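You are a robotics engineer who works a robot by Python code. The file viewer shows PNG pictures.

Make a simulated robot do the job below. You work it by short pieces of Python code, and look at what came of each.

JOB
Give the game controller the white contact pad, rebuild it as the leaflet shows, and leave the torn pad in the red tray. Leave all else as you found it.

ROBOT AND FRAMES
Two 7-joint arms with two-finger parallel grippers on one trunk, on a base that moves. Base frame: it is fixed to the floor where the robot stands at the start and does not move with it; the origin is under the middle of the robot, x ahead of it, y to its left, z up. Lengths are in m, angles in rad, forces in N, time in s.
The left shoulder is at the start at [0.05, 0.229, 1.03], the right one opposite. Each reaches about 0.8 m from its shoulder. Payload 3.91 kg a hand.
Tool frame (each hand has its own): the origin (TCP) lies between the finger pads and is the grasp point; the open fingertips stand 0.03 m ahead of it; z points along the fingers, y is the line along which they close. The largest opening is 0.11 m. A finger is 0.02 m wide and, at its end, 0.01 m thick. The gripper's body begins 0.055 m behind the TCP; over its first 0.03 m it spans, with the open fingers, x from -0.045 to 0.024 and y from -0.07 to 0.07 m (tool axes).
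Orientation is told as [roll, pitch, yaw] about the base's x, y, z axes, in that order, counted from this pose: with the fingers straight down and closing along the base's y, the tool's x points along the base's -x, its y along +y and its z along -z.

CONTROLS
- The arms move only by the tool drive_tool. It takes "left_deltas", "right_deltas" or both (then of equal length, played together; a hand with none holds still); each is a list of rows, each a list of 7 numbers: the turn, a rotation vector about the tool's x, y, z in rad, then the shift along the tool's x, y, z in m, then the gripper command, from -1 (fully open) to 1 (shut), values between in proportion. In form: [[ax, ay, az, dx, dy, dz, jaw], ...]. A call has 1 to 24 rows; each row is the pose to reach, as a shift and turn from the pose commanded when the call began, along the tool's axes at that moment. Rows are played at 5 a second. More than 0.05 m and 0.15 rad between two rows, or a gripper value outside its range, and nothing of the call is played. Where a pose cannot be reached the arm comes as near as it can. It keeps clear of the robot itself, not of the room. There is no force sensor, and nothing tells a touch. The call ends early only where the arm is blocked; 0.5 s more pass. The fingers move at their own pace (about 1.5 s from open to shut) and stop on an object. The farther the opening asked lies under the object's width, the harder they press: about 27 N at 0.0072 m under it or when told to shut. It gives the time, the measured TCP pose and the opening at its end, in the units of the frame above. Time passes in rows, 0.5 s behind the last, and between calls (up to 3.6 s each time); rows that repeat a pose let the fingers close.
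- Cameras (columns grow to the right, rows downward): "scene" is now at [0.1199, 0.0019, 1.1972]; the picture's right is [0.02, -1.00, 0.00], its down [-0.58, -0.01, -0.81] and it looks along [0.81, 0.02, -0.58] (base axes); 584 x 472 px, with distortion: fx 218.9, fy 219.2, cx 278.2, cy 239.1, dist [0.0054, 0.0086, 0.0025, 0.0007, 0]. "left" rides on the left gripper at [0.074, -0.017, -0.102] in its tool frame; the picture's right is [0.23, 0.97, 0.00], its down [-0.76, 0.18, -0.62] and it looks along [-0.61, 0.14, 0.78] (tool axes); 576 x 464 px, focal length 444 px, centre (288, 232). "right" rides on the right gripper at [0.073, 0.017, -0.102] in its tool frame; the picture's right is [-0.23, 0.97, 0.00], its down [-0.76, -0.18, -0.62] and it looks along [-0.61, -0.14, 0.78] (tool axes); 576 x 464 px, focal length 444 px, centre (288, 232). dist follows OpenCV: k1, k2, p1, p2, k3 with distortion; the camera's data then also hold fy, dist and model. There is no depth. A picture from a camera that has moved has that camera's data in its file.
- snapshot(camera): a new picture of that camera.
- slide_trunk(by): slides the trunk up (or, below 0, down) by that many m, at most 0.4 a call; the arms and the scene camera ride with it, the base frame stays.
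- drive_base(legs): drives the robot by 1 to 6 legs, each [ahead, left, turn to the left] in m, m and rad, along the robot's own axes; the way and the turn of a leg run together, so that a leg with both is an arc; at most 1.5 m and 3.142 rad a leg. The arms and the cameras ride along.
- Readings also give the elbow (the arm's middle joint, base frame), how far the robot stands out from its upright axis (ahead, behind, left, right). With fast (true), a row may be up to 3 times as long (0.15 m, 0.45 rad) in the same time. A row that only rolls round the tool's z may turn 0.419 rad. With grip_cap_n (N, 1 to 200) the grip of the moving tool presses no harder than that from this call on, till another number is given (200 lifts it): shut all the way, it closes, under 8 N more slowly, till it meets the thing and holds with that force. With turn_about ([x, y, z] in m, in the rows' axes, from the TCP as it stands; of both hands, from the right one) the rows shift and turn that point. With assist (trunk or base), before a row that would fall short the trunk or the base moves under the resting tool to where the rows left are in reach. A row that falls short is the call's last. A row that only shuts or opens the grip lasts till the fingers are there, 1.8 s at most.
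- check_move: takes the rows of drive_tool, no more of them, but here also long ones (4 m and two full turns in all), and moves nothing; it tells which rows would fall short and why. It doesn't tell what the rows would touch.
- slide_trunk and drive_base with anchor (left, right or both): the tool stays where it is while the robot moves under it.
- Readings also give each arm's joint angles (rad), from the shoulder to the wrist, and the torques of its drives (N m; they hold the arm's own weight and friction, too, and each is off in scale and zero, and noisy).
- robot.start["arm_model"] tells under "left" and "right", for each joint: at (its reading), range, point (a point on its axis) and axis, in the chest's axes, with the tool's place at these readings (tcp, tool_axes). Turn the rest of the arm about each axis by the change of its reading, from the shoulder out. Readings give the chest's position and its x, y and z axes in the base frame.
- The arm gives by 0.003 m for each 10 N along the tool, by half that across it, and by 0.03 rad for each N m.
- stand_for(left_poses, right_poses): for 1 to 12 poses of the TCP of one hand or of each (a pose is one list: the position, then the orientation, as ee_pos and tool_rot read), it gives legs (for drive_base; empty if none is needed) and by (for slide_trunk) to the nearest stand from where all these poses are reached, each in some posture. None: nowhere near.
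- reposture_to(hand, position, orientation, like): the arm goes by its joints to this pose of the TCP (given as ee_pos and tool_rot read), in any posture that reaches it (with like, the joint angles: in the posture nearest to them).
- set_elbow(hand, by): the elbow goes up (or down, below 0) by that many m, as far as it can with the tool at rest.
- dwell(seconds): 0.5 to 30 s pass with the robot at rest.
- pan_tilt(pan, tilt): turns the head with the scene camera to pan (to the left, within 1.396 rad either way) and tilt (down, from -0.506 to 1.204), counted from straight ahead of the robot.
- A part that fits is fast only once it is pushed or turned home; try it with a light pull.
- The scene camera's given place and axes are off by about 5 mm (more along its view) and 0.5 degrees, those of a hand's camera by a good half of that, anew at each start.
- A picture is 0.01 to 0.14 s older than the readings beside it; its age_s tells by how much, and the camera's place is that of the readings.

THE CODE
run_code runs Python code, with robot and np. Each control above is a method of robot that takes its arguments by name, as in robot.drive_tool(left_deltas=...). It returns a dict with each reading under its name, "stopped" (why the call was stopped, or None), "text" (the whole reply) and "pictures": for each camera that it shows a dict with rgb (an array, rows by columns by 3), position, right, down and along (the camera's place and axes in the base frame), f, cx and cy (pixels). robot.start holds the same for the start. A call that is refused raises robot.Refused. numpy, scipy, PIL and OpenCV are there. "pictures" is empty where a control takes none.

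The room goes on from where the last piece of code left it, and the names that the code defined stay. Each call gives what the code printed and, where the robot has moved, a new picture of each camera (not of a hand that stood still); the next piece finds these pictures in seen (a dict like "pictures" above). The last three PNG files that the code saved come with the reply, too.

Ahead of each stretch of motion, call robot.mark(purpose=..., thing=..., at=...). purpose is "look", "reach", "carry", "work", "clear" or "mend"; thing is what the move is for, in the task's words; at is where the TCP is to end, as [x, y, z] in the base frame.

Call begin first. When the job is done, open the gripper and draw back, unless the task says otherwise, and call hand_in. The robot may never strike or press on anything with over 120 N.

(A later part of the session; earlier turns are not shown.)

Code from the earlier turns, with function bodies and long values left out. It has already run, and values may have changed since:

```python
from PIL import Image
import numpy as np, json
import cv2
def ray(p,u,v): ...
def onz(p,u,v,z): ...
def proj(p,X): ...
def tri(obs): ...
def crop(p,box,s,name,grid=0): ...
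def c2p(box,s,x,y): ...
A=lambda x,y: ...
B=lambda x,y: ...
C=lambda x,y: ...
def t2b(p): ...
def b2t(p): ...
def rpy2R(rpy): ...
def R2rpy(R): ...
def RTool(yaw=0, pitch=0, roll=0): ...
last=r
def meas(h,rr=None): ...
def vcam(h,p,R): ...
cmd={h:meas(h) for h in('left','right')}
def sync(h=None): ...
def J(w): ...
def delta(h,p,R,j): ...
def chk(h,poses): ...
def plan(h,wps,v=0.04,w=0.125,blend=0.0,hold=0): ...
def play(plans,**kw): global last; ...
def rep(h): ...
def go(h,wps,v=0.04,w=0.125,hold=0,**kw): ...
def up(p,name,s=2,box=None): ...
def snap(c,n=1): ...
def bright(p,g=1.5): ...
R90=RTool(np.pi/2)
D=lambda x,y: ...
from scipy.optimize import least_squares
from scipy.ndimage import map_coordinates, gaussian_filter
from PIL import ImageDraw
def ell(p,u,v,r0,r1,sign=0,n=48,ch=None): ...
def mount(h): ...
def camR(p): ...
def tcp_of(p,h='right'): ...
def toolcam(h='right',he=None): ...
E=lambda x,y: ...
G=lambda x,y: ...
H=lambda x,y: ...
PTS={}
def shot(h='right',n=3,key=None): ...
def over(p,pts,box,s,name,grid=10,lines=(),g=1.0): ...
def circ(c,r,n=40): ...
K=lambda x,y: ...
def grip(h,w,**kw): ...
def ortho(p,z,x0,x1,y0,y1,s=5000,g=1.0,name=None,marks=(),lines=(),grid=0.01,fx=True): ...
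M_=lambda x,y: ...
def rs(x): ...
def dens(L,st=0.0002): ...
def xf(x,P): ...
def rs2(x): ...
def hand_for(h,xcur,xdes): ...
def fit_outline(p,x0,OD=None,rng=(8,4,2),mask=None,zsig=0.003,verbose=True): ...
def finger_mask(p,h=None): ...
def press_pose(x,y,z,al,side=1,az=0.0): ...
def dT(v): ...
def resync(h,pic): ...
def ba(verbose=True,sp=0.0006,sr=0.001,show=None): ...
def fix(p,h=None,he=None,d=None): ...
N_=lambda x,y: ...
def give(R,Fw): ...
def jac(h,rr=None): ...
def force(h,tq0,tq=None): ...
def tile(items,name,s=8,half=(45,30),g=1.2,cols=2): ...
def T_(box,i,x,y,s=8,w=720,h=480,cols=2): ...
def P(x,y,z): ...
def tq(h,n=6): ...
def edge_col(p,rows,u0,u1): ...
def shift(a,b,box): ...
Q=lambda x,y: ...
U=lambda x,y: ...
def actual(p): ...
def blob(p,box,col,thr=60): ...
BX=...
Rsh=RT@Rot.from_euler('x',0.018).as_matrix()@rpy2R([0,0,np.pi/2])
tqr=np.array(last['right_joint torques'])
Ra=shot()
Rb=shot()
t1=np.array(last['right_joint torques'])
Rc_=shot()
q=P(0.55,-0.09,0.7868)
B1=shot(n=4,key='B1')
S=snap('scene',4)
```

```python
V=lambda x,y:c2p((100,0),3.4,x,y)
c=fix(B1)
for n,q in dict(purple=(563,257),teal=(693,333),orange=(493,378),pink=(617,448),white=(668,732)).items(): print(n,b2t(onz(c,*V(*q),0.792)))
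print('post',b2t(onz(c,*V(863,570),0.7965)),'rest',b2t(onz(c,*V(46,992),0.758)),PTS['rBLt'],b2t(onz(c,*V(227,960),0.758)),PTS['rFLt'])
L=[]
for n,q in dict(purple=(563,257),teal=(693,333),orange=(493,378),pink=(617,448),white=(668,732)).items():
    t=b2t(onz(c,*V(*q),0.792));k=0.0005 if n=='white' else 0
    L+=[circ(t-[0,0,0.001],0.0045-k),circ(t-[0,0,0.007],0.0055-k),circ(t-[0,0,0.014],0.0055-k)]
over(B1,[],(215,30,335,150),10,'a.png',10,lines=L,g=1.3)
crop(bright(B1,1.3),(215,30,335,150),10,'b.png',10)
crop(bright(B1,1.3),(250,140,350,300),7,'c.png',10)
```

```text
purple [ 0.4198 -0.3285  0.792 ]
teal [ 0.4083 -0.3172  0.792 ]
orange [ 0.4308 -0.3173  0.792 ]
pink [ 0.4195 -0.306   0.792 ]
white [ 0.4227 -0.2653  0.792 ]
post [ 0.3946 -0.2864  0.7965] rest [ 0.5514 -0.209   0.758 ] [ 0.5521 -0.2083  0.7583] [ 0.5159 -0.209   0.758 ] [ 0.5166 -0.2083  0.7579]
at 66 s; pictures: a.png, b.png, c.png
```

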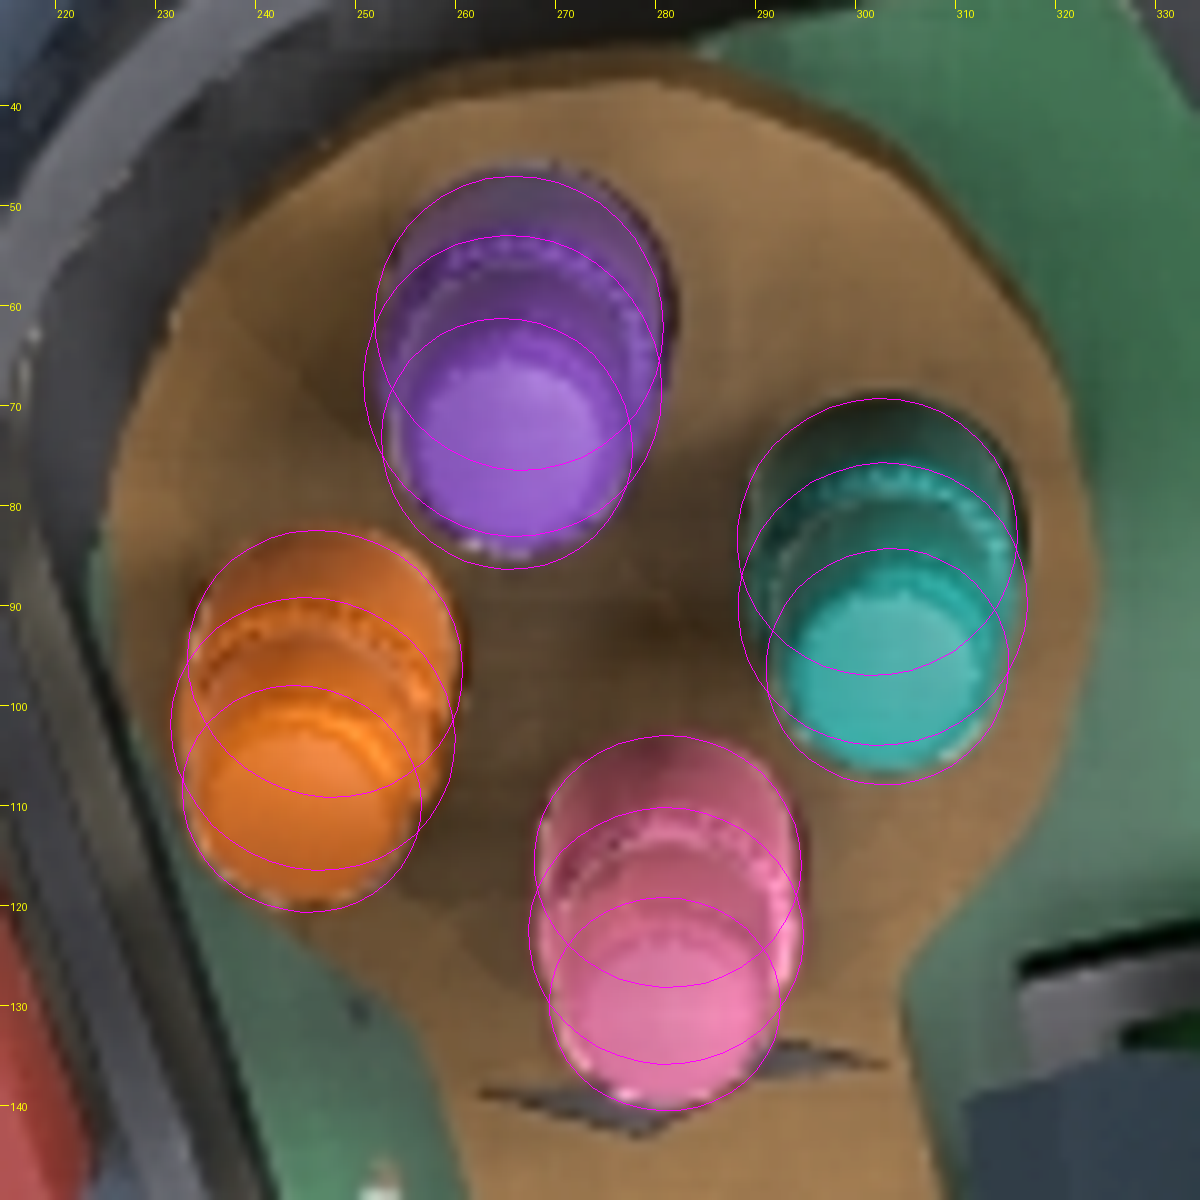

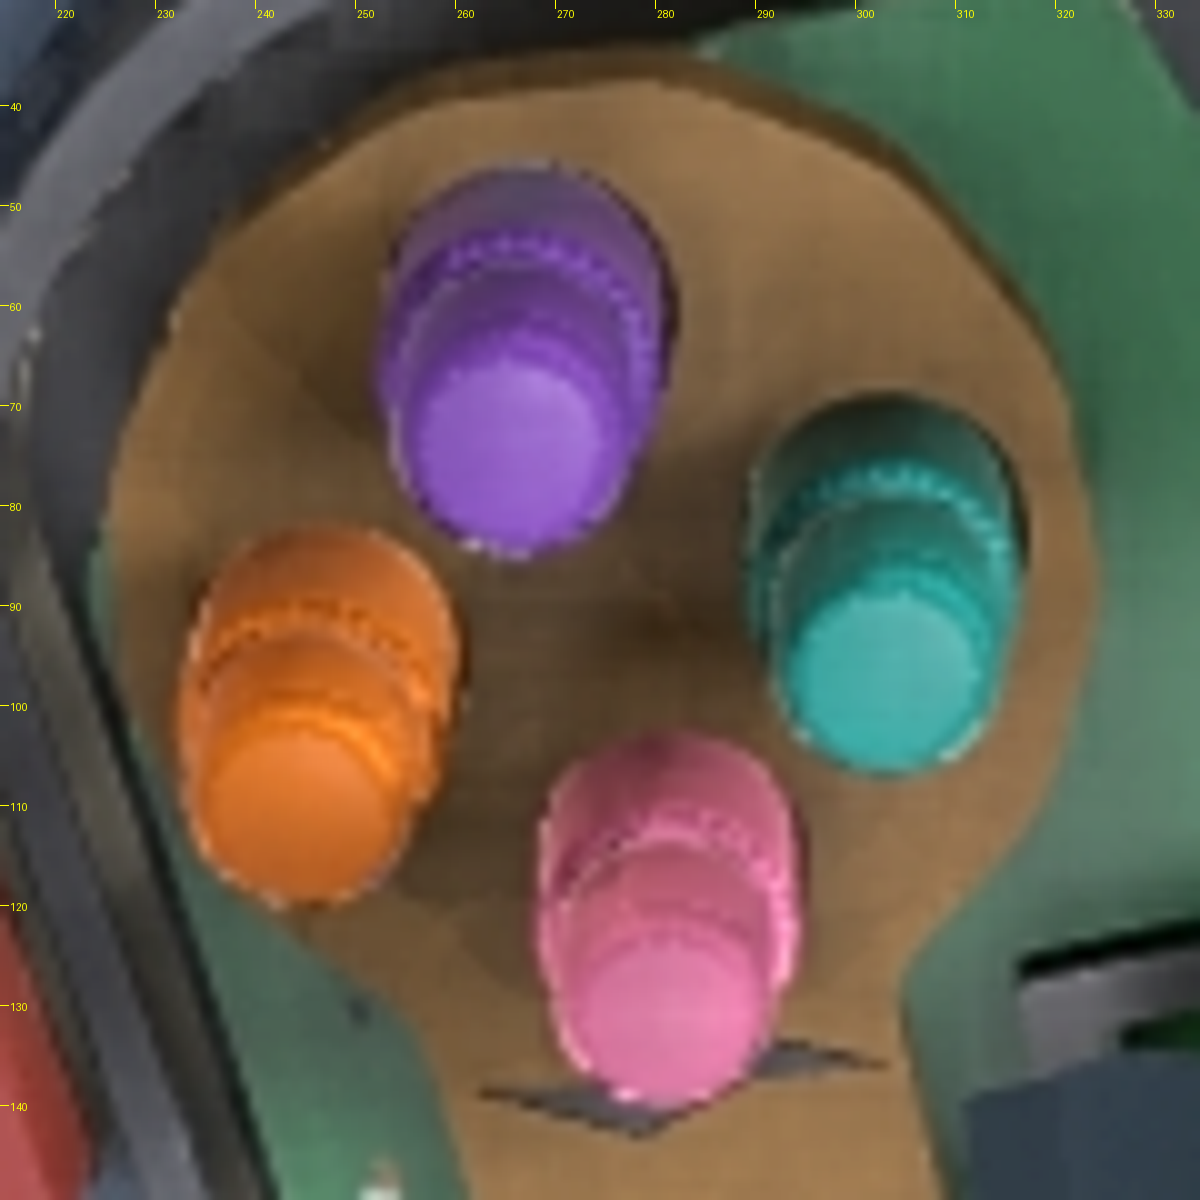

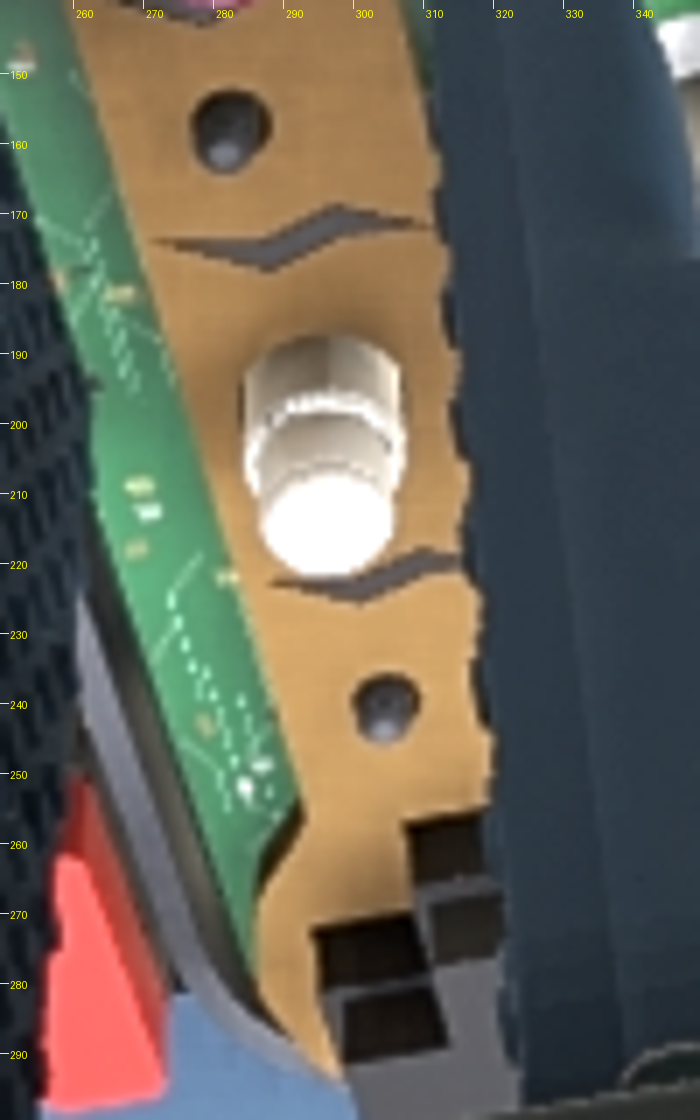

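```python
BTN=[(0.0036,0),(0.00435,-0.0012),(0.00435,-0.007),(0.0053,-0.007),(0.0053,-0.014)]
WBT=[(0.0033,0),(0.0040,-0.0012),(0.0040,-0.007),(0.0049,-0.007),(0.0049,-0.014)]
CAP=[(0.008,0),(0.01,-0.003),(0.01,-0.008),(0.005,-0.008),(0.005,-0.015)]
def sil(c,top,prof,Rm=np.eye(3),world=t2b):
    a=np.linspace(0,2*np.pi,48,endpoint=False)
    rings=[proj(c,world(top+np.c_[r*np.cos(a),r*np.sin(a),np.full(48,z)]@Rm.T)) for r,z in prof]
    o=np.floor(np.vstack(rings).min(0))-3;sz=(np.ceil(np.vstack(rings).max(0)-o)+4).astype(int)*10;m=np.zeros(sz[::-1],np.uint8)
    for r1,r2 in zip(rings,rings[1:]): cv2.fillConvexPoly(m,cv2.convexHull(np.round((np.vstack([r1,r2])-o)*10).astype(np.int32)),1)
    ct=max(cv2.findContours(m,cv2.RETR_EXTERNAL,cv2.CHAIN_APPROX_NONE)[0],key=len)[:,0].astype(float)
    ct=gaussian_filter(ct,(6,0),mode='wrap');tg=np.roll(ct,-4,0)-np.roll(ct,4,0);tg/=np.linalg.norm(tg,axis=1)[:,None]
    return ct[::10]/10+o,np.c_[-tg[:,1],tg[:,0]][::10]
def edge_search(p,uv,nr,rg):
    im=gaussian_filter(p['rgb'].astype(float),(0.6,0.6,0));L=np.log(im+12);L=np.dstack([L.mean(2)*0.6,(L[...,0]-L[...,1])*1.5,(L[...,2]-L[...,1])*1.5])
    t=np.arange(-rg,rg+.01,0.1);q=uv[:,None]+t[None,:,None]*nr[:,None]
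    g=np.sqrt(sum(np.gradient(map_coordinates(L[...,k],[q[...,1],q[...,0]],order=2,mode='nearest'),axis=1)**2 for k in range(3)))
    g=g*np.exp(-0.5*(t/(rg*1.2))**2);k=g.argmax(1);return t[k],g.max(1)
def fit_sil(p,top,prof,rng=(4,2.5,1.5,1.5),fitz=False,inner=2.0):
    c=fix(p);top=np.array(top,float);fm=finger_mask(p)
    fm=cv2.erode(fm.astype(np.uint8),np.ones((5,5),np.uint8))>0
    for rg in rng:
        uv,nr=sil(c,top,prof);ok=(uv[:,0]>3)&(uv[:,0]<572)&(uv[:,1]>3)&(uv[:,1]<340);ok[ok]&=~fm[uv[ok,1].astype(int),uv[ok,0].astype(int)]
        uv,nr=uv[ok],nr[ok];d,g=edge_search(p,uv,nr,rg);w=np.minimum(g/np.median(g),1.3)
        s=least_squares(lambda x:(nr@x-d)*w,[0,0],loss='cauchy',f_scale=0.5)
        u0=proj(c,t2b(top))[0];top=b2t(onz(c,*(u0+s.x),top[2]))
    return top,round(float(np.median(np.abs(s.fun))),2),len(uv)
def show_sil(items,name,s=7,half=(50,40),cols=2,g=1.3):
    ims=[]
    for p,tops in items:
        c=fix(p);u,v=proj(c,t2b(tops[0][0]-np.array([0,0,0.005])))[0];box=(int(u-half[0]),int(v-half[1]),int(u+half[0]),int(v+half[1]))
        im=Image.fromarray(bright(p,g)['rgb']).crop(box).resize((2*half[0]*s,2*half[1]*s),Image.BICUBIC);d=ImageDraw.Draw(im)
        for top,prof in tops:
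            for x,y in (sil(c,np.array(top),prof)[0][::2]+.5-box[:2])*s: d.ellipse([x-1,y-1,x+1,y+1],fill=(0,255,0))
        ims.append(im)
    w,h=ims[0].size;W=Image.new('RGB',(w*min(cols,len(ims)),h*((len(ims)+cols-1)//cols)))
    for i,m in enumerate(ims): W.paste(m,(w*(i%cols),h*(i//cols)))
    W.save(name)
def rel(p,X):
    """table-axes offset of point X from the TCP in picture p"""
    return np.array(X)-b2t(actual(p)[0])
SEAT={}
for n in('purple','teal','orange','pink','white'):
    t,e,k=fit_sil(B1,[*PTS[n][:2],0.792],WBT if n=='white' else BTN);SEAT[n]=t;print(n,t,e,k)
d=rel(B1,SEAT['pink'])
tgt=b2t(cmd['right'][0])+[d[0],d[1]+0.005,0];tgt[2]=0.8155;print(tgt)
go('right',[(t2b(tgt+[0,0,0.008]),R90,J(0.016),0.012),(t2b(tgt),R90,J(0.016),0.006)])
B2=shot();t,e,k=fit_sil(B2,SEAT['pink'],BTN);print(t,e,k,'rel',rel(B2,t))
show_sil([(B1,[(SEAT[n],BTN) for n in('pink','teal','orange')]),(B2,[(t,BTN)])],'a.png',6,(60,60))
```

```text
purple [ 0.4193 -0.3288  0.792 ] 0.27 98
teal [ 0.4082 -0.3176  0.792 ] 0.25 97
orange [ 0.4305 -0.3174  0.792 ] 0.53 96
pink [ 0.4196 -0.3059  0.792 ] 0.42 94
white [ 0.423  -0.2644  0.792 ] 0.36 83
[ 0.4205 -0.3002  0.8155]
right t 67.1 T [ 0.4204 -0.3021  0.816 ] rpy [ 0.003 -0.007  1.57 ] err mm [-0.1 -1.9  0.5] open 0.0165 q [1.388, 1.127, -1.426, 1.929, 1.494, -1.576, -0.778]
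cam-tcp [ 0.4193 -0.3001  0.8149] [ 0.0015 -0.0054  1.5713] minus cmd mm [-1.2  0.1 -0.6]
[ 0.4195 -0.3059  0.792 ] 0.36 109 rel [-0.0004 -0.0048 -0.0234]
at 67 s; pictures: scene, right, a.png
```

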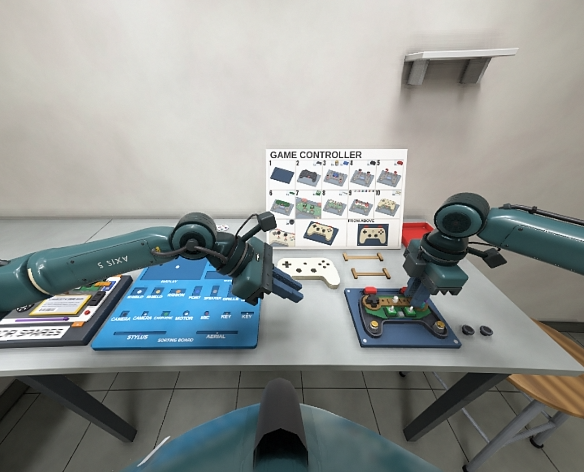

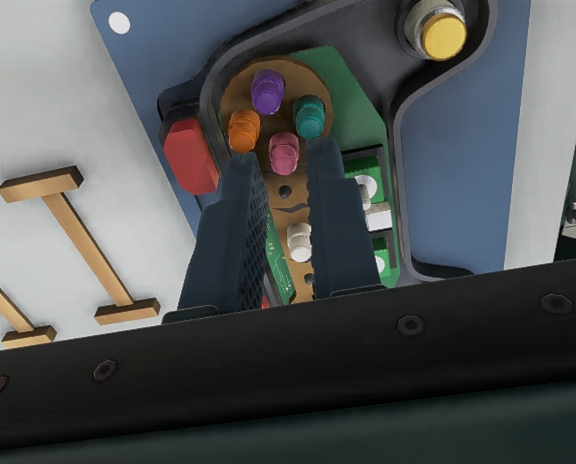

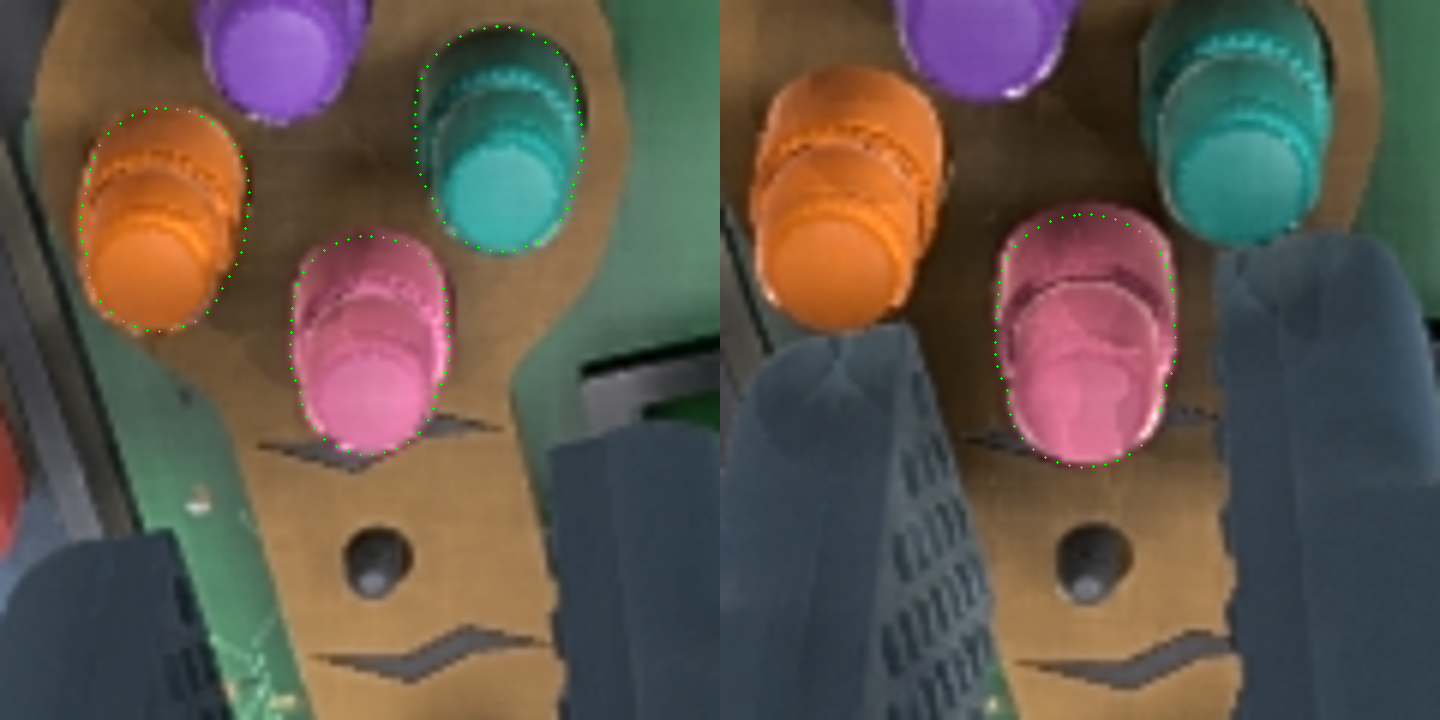

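```python
BTN=[(0.0034,0),(0.00435,-0.0012),(0.00435,-0.007),(0.0053,-0.007),(0.0053,-0.015)]
WBT=[(0.0031,0),(0.0040,-0.0012),(0.0040,-0.007),(0.0049,-0.007),(0.0049,-0.015)]
def mv(h,d,v=0.003,j=None,**kw):
    p,R=cmd[h];return go(h,[(p+dT(d),R,j,v)],**kw)
robot.mark(purpose="work",thing="pull off the pink button",at=(cmd['right'][0]+[0,0,0.025]).tolist())
grip('right',0.0)
tqr=np.array(last['right_joint torques']);G={'pink':shot()}
mv('right',(0,0,0.0045),0.002)
print(force('right',tqr));B3=shot()
for n,box in dict(dot=(105,8,135,38),purple=(248,66,288,108),pin=(274,183,296,202),motor=(415,10,470,64),pink=(272,140,298,176)).items(): print(n,shift(G['pink'],B3,box))
tile([(G['pink'],(283,135)),(B3,(283,135))],'a.png',5,(72,80),1.3)
```

```text
right t 67.6 T [ 0.4203 -0.302   0.8162] rpy [ 0.003 -0.007  1.57 ] err mm [-0.3 -1.8  0.7] open 0.0072 q [1.388, 1.127, -1.426, 1.929, 1.496, -1.578, -0.777]
cam-tcp [ 0.4193 -0.2999  0.8151] [ 0.0016 -0.0054  1.5714] minus cmd mm [-1.3  0.3 -0.4]
right t 68.9 T [ 0.4207 -0.2996  0.8196] rpy [ 0.004 -0.007  1.57 ] err mm [ 0.1  0.6 -0.4] open 0.0072 q [1.393, 1.127, -1.429, 1.929, 1.497, -1.578, -0.777]
[-0.6  0.3  1.7]
cam-tcp [ 0.4205 -0.2997  0.8192] [ 0.001  -0.0045  1.5708] minus cmd mm [-0.   0.5 -0.8]
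dot (array([ 2.61, -1.77], dtype=float32), 0.998)
purple (array([-0.08, -3.21], dtype=float32), 0.937)
pin (array([-0.3 , -3.53], dtype=float32), 0.757)
motor (array([-3.72, -2.49], dtype=float32), 0.98)
pink (array([-0.09,  0.06], dtype=float32), 0.922)
(211, 55, 355, 215)
(211, 55, 355, 215)
at 69 s; pictures: scene, right, a.png
```

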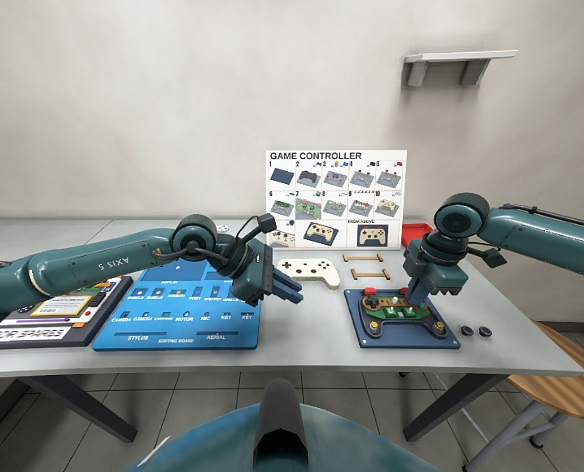

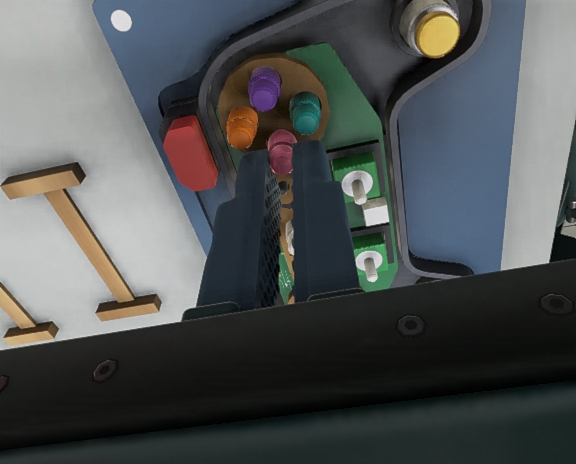

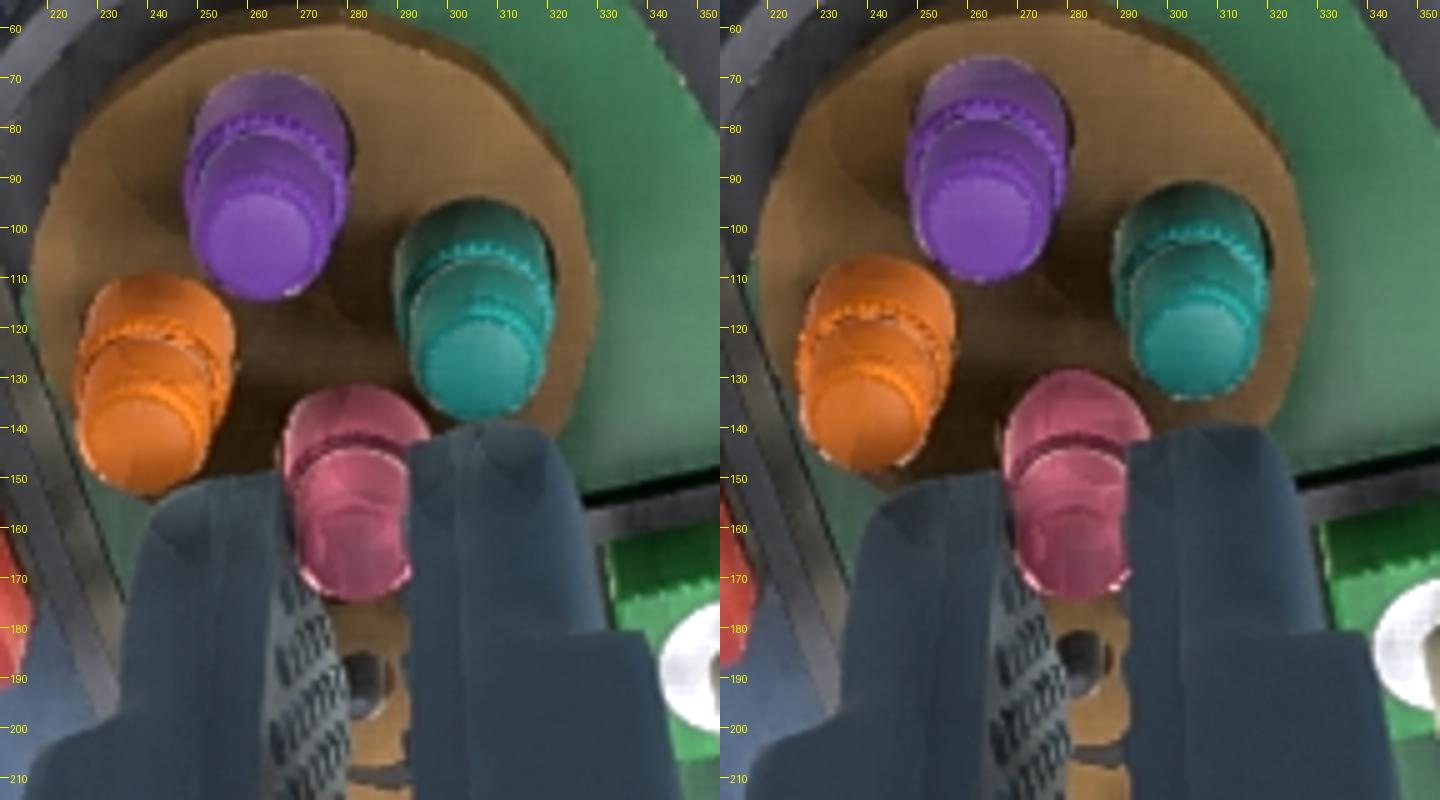

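```python
def here(h='right'): return b2t(cmd[h][0])
def setdown(name,x,y,z,R=None,zc=0.842,via=None):
    p=here();R=cmd['right'][1] if R is None else R
    robot.mark(purpose="carry",thing=name,at=P(x,y,z).tolist())
    e=np.array([x,y]);d=e-p[:2];u=d/np.linalg.norm(d)
    a=p[:2]+u*0.012;b=e-u*0.015
    go('right',[(P(p[0],p[1],zc-0.008),None,None,0.008),(P(*a,zc),None,None,0.02),(P(*b,zc-0.008),R,None),(P(x,y,z+0.018),R,None,0.02),(P(x,y,z+0.004),R,None,0.01),(P(x,y,z),R,None,0.003)],v=0.033)
setdown('pink button',0.44,-0.392,0.7876)
print(force('right',np.array([6.6,3.6,5.4,-1.0,-0.05,0.05,0.2])),last['right_joint torques'])
Ba=shot();print(shift(G['pink'],Ba,(272,140,298,176)))
tile([(G['pink'],(283,150)),(Ba,(283,150))],'a.png',7,(50,45),1.3)
```

```text
right t 71.0 T [ 0.4406 -0.3911  0.7888] rpy [ 0.003 -0.005  1.57 ] err mm [0.6 0.9 1.2] open 0.0072 q [1.309, 1.227, -1.414, 1.719, 1.475, -1.494, -1.084]
[ 1.2  0.1 -0.9] [7.5, 2.62, 4.41, -1.53, -0.18, 0.18, 0.16]
cam-tcp [ 0.4397 -0.3921  0.7898] [ 0.003  -0.0028  1.5712] minus cmd mm [-0.3 -0.1  2.2]
(array([-0.03, -0.32], dtype=float32), 0.591)
(233, 105, 333, 195)
(233, 105, 333, 195)
at 71 s; pictures: scene, right, a.png
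```

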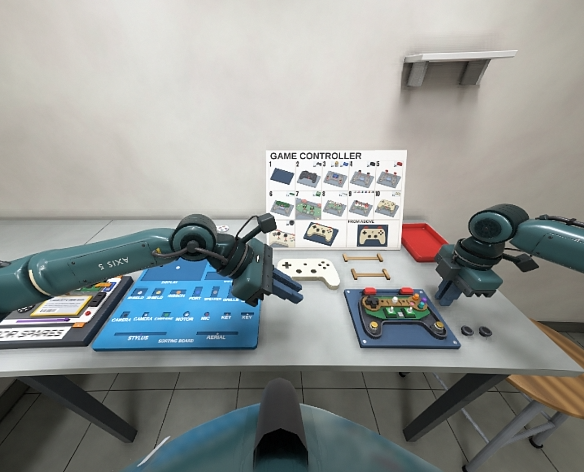

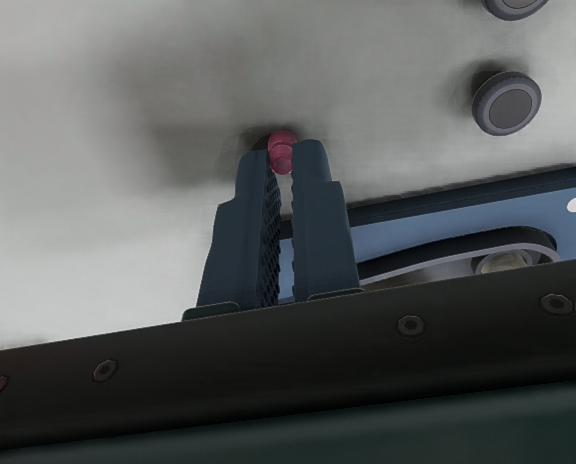

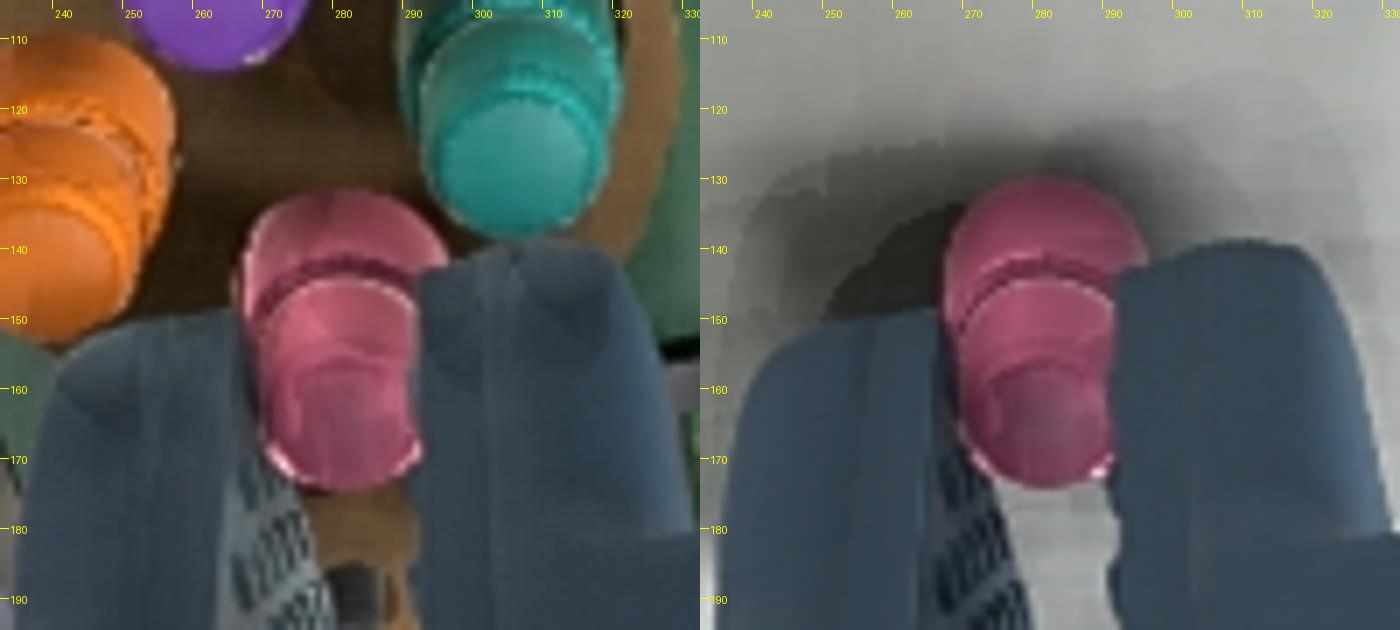

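```python
BTN0=BTN;WBT0=WBT
BTNF=BTN[:-1]+[(0.0053,-0.0163)];WBTF=WBT[:-1]+[(0.0049,-0.0163)]
def release(name,w,dz=0.001,n=1):
    p,R=cmd['right'];robot.mark(purpose="clear",thing=name,at=(p+[0,0,0.03]).tolist());q=p+[0,0,dz]
    play({'right':[(q,R,J(w))]*(n+1)})
release('pink button',0.016)
TAB={'pink':shot()}
t,e,k=fit_sil(TAB['pink'],(0.44,-0.397,0.7663),BTNF);print(t,e,k,rel(TAB['pink'],t));SPOT={'pink':t}
def hop(name,tgt,R,w,zc=0.84,zh=0.012,j0=None):
    """from a released part to a hover zh above tgt"""
    p=here();tgt=np.array(tgt,float);robot.mark(purpose="reach",thing=name,at=t2b(tgt).tolist())
    d=tgt[:2]-p[:2];u=d/np.linalg.norm(d)
    go('right',[(P(p[0],p[1],p[2]+0.012),None,None,0.012),(P(*(p[:2]+u*0.01),max(zc-0.008,p[2]+0.018)),None,None,0.025),(P(*(tgt[:2]-u*0.008),zc),R,J(w)),(t2b(tgt+[0,0,zh]),R,J(w),0.012)],v=0.033)
tg=np.array([0.4198,-0.3338,0.8155])
hop('purple button',tg,R90,0.016)
B4=shot();t,e,k=fit_sil(B4,SEAT['purple'],BTN);print(t,e,k,'rel',rel(B4,t))
show_sil([(TAB['pink'],[(SPOT['pink'],BTNF)]),(B4,[(t,BTN)])],'a.png',6,(60,90))
```

```text
right t 71.7 T [ 0.4417 -0.391   0.788 ] rpy [ 0.003 -0.005  1.57 ] err mm [ 1.7  1.  -0.6] open 0.0161 q [1.307, 1.227, -1.415, 1.719, 1.473, -1.492, -1.084]
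cam-tcp [ 0.4401 -0.3913  0.7878] [ 0.0018 -0.0032  1.572 ] minus cmd mm [ 0.1  0.7 -0.8]
[ 0.4413 -0.3969  0.7663] 0.18 116 [ 0.0004 -0.0057 -0.0216]
right t 73.4 T [ 0.4202 -0.3338  0.8279] rpy [ 0.003 -0.005  1.57 ] err mm [ 0.4 -0.   0.4] open 0.0161 q [1.454, 1.203, -1.461, 1.902, 1.534, -1.585, -0.874]
cam-tcp [ 0.4207 -0.3345  0.8276] [ 0.0024 -0.0037  1.5681] minus cmd mm [ 0.9 -0.7  0.1]
[ 0.4215 -0.3284  0.792 ] 0.29 101 rel [ 0.0011  0.0057 -0.0358]
at 73 s; pictures: scene, right, a.png
```

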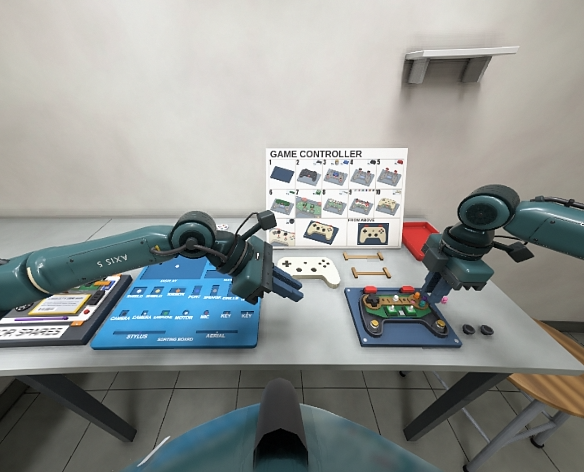

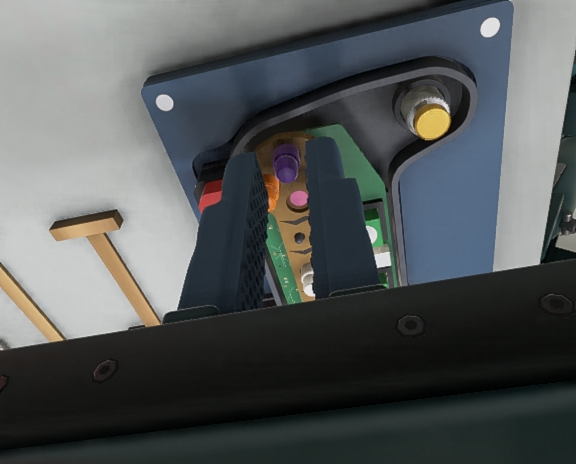

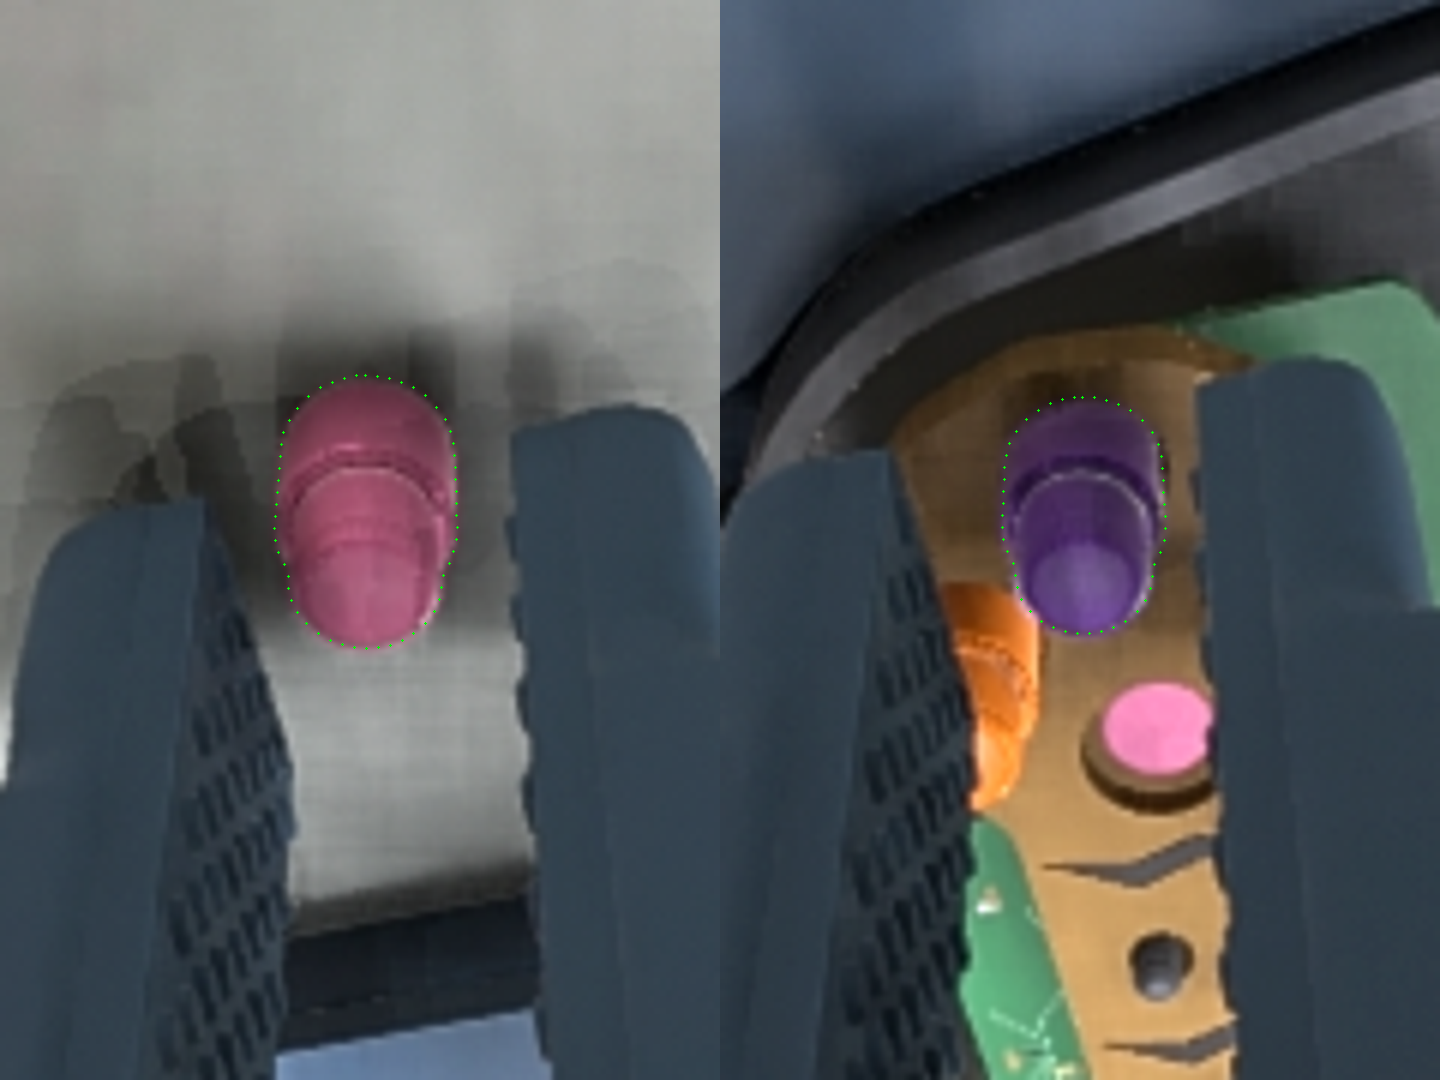

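```python
def descend(pic,t,off,z,w=None,v=0.006):
    d=rel(pic,t);p=here();q=np.array([p[0]+d[0]-off[0],p[1]+d[1]-off[1],z]);j=None if w is None else J(w)
    go('right',[(t2b([q[0],q[1],min(p[2]-0.002,z+0.009)]),None,j,v),(t2b(q),None,j,v)])
def verify(t,prof,off,tol=0.0013):
    pic=shot();t2,e,k=fit_sil(pic,t,prof);d=rel(pic,t2);print('verify',t2,e,k,'rel',d)
    assert np.abs(d[:2]-off).max()<tol and e<0.7,'off centre'
    return pic,t2
descend(B4,t,(0,0.005),0.8155)
B5,t=verify(t,BTN,(0,0.005))
robot.mark(purpose="work",thing="pull off the purple button",at=(cmd['right'][0]+[0,0,0.02]).tolist())
grip('right',0.0);G['purple']=shot()
setdown('purple button',0.44,-0.435,0.7888)
Ba=shot()
release('purple button',0.016,0.0005)
TAB['purple']=shot()
t,e,k=fit_sil(TAB['purple'],(0.44,-0.43,0.7663),BTNF);print(t,e,k,rel(TAB['purple'],t));SPOT['purple']=t
tile([(G['purple'],(286,180)),(TAB['purple'],(286,180))],'a.png',6,(60,50),1.3)
```

```text
right t 74.5 T [ 0.4215 -0.3332  0.817 ] rpy [ 0.003 -0.005  1.57 ] err mm [ 0.6 -0.1  1.5] open 0.0161 q [1.431, 1.196, -1.47, 1.897, 1.517, -1.559, -0.873]
cam-tcp [ 0.4212 -0.3335  0.8153] [ 0.0019 -0.0028  1.5709] minus cmd mm [ 0.3 -0.4 -0.2]
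verify [ 0.4211 -0.3293  0.792 ] 0.29 81 rel [-0.0003  0.004  -0.0241]
right t 75.3 T [ 0.4215 -0.3332  0.8168] rpy [ 0.003 -0.005  1.57 ] err mm [ 0.6 -0.1  1.3] open 0.0069 q [1.431, 1.196, -1.47, 1.897, 1.517, -1.559, -0.873]
cam-tcp [ 0.4212 -0.3335  0.8152] [ 0.0019 -0.0027  1.5707] minus cmd mm [ 0.4 -0.4 -0.3]
right t 77.9 T [ 0.4393 -0.4345  0.7904] rpy [ 0.001 -0.005  1.57 ] err mm [-0.7  0.5  1.6] open 0.0069 q [1.372, 1.279, -1.482, 1.637, 1.511, -1.473, -1.215]
cam-tcp [ 0.4402 -0.4339  0.7894] [-0.0001 -0.0046  1.5695] minus cmd mm [0.2 1.1 0.6]
right t 78.7 T [ 0.4394 -0.4345  0.7903] rpy [ 0.003 -0.007  1.57 ] err mm [-0.6  0.5  1. ] open 0.0159 q [1.372, 1.279, -1.482, 1.637, 1.511, -1.473, -1.215]
cam-tcp [ 0.4402 -0.4339  0.7893] [ 0.0009 -0.0054  1.5696] minus cmd mm [ 0.2  1.1 -0. ]
[ 0.4394 -0.4296  0.7663] 0.28 79 [-0.0004  0.0045 -0.0235]
(226, 130, 346, 230)
(226, 130, 346, 230)
at 79 s; pictures: scene, right, a.png
```

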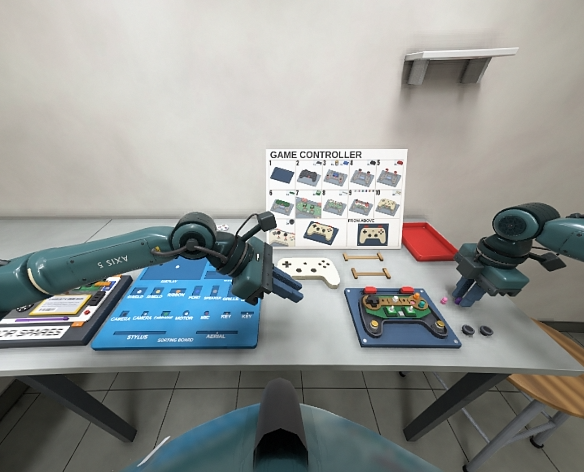

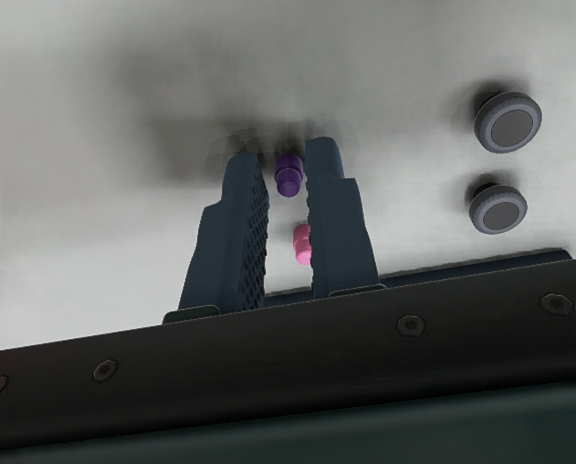

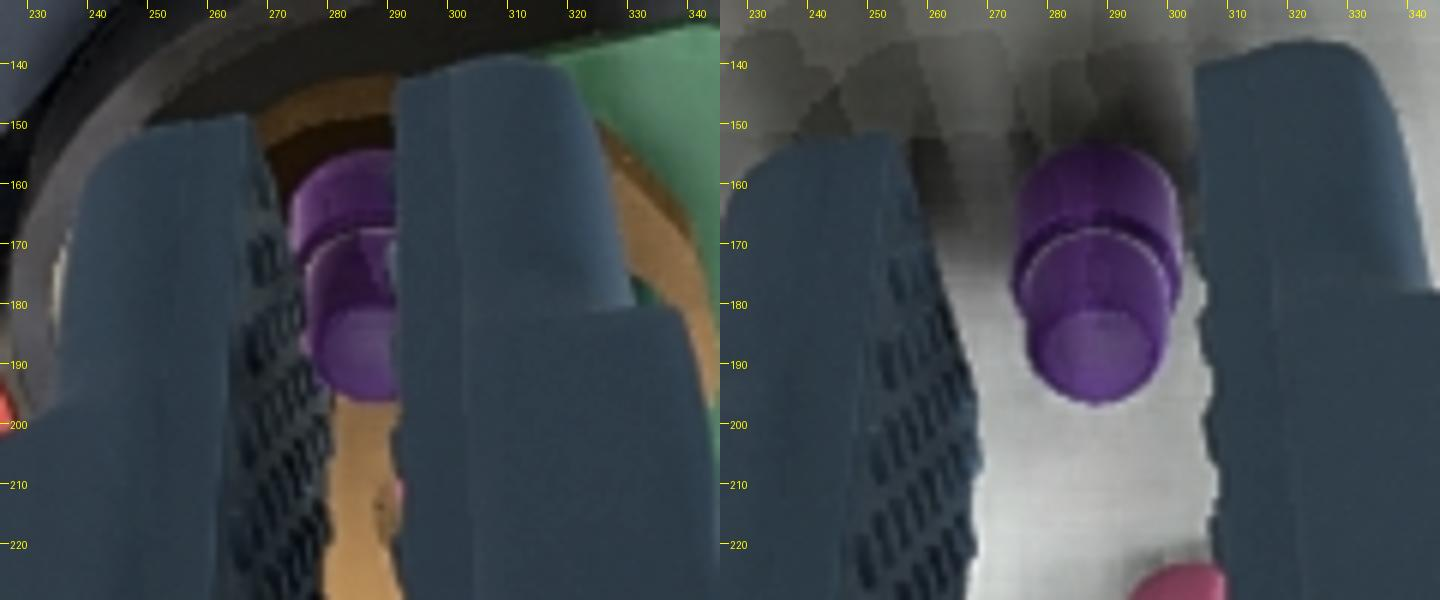

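```python
R00=RTool(0)
hop('orange button',[0.4312,-0.3175,0.8155],R00,0.016)
B6=shot(n=4,key='B6');t,e,k=fit_sil(B6,SEAT['orange'],BTN);print(t,e,k,'rel',rel(B6,t))
t2,e,k=fit_sil(B6,SEAT['teal'],BTN);print(t2,e,k)
show_sil([(B6,[(t,BTN),(t2,BTN)])],'a.png',4,(170,110))
```

```text
right t 82.8 T [ 0.4317 -0.3185  0.8282] rpy [-0.001 -0.003 -0.002] err mm [ 0.5 -1.   0.7] open 0.0159 q [1.403, 1.136, -1.403, 1.878, 1.506, -1.604, 0.731]
cam-tcp [ 0.4311 -0.3184  0.8271] [-0.0014 -0.0016  0.0007] minus cmd mm [-0.1 -0.9 -0.4]
[ 0.4332 -0.3176  0.792 ] 0.26 73 rel [ 0.0017  0.0009 -0.0357]
[ 0.4103 -0.3183  0.792 ] 0.36 107
at 83 s; pictures: scene, right, a.png
```

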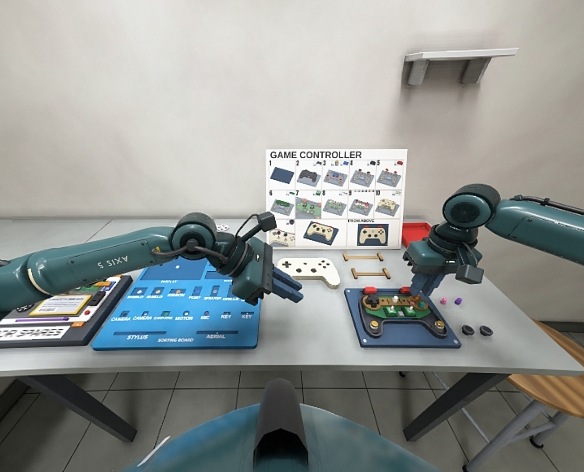

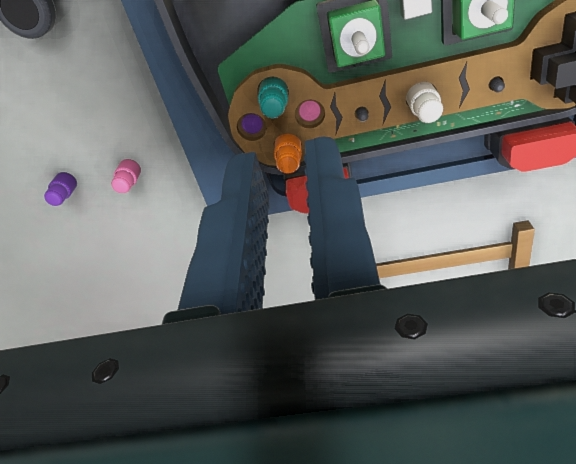

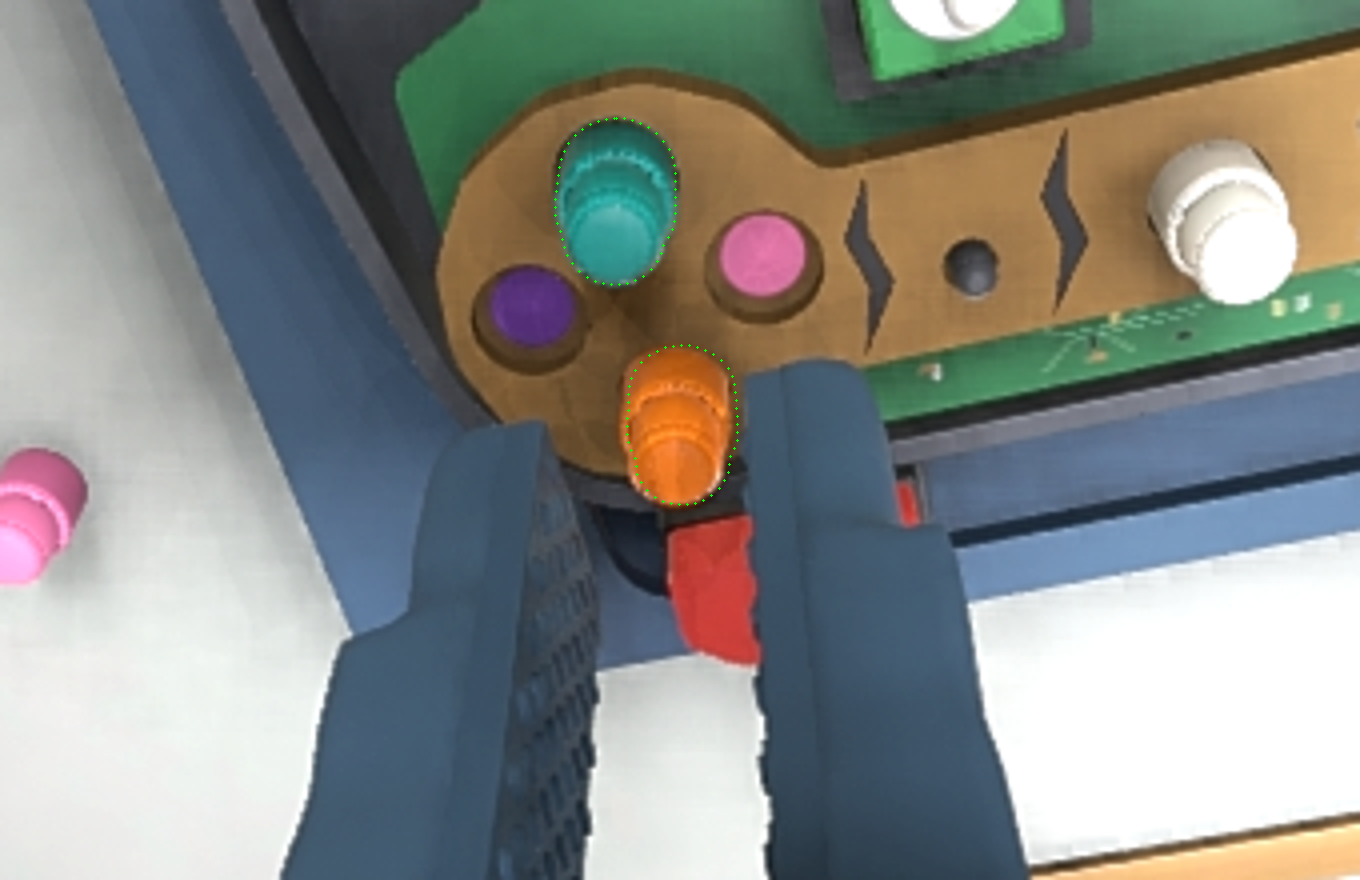

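```python
t[1]-=0.0004
descend(B6,t,(0,0),0.8155)
B7,t=verify(t,BTN,(0,0))
robot.mark(purpose="work",thing="pull off the orange button",at=(cmd['right'][0]+[0,0,0.02]).tolist())
grip('right',0.0);G['orange']=shot()
setdown('orange button',0.53,-0.365,0.7886)
release('orange button',0.016,0.0005)
TAB['orange']=shot()
t,e,k=fit_sil(TAB['orange'],(0.53,-0.365,0.7663),BTNF);print(t,e,k,rel(TAB['orange'],t));SPOT['orange']=t
hop('teal button',[0.4104,-0.3178,0.8155],R00,0.016)
B8=shot(n=4,key='B8');t,e,k=fit_sil(B8,t2,BTN);print(t,e,k,'rel',rel(B8,t))
show_sil([(TAB['orange'],[(SPOT['orange'],BTNF)]),(B8,[(t,BTN)])],'a.png',6,(60,50))
```

```text
right t 84.0 T [ 0.4327 -0.3168  0.8155] rpy [-0.001 -0.002  0.001] err mm [-0.2  0.3  0. ] open 0.0159 q [1.386, 1.131, -1.429, 1.868, 1.487, -1.567, 0.728]
cam-tcp [ 0.4333 -0.3165  0.8154] [ 0.0007 -0.0037  0.0014] minus cmd mm [ 0.3  0.5 -0.1]
verify [ 0.4337 -0.3177  0.792 ] 0.26 110 rel [ 0.0007 -0.0011 -0.0234]
right t 84.5 T [ 0.4329 -0.3168  0.8157] rpy [-0.001 -0.002  0.001] err mm [-0.1  0.2  0.2] open 0.0073 q [1.386, 1.131, -1.428, 1.868, 1.487, -1.567, 0.728]
cam-tcp [ 0.4334 -0.3165  0.8156] [ 0.0005 -0.004   0.0013] minus cmd mm [0.4 0.6 0.1]
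right t 87.0 T [ 0.5307 -0.3646  0.7896] rpy [-0.001 -0.003  0.001] err mm [0.7 0.4 1. ] open 0.0073 q [1.393, 0.927, -1.456, 1.342, 1.471, -1.518, 0.408]
right t 87.8 T [ 0.5308 -0.3646  0.7895] rpy [-0.001 -0.002  0.001] err mm [0.8 0.4 0.4] open 0.0162 q [1.393, 0.925, -1.454, 1.342, 1.471, -1.518, 0.408]
cam-tcp [ 0.5311 -0.3641  0.7891] [-0.0007 -0.0036  0.0011] minus cmd mm [ 1.1  0.9 -0. ]
[ 0.5306 -0.3643  0.7663] 0.33 106 [-0.0003  0.     -0.023 ]
right t 89.7 T [ 0.4094 -0.3164  0.8281] rpy [-0.001 -0.003  0.001] err mm [-1.   1.4  0.6] open 0.0162 q [1.463, 1.196, -1.47, 1.965, 1.532, -1.585, 0.764]
cam-tcp [ 0.4085 -0.3174  0.8277] [-0.0015 -0.0035  0.0009] minus cmd mm [-1.9  0.4  0.2]
[ 0.4087 -0.316   0.792 ] 0.46 81 rel [-0.0002  0.0009 -0.0359]
at 90 s; pictures: scene, right, a.png
```

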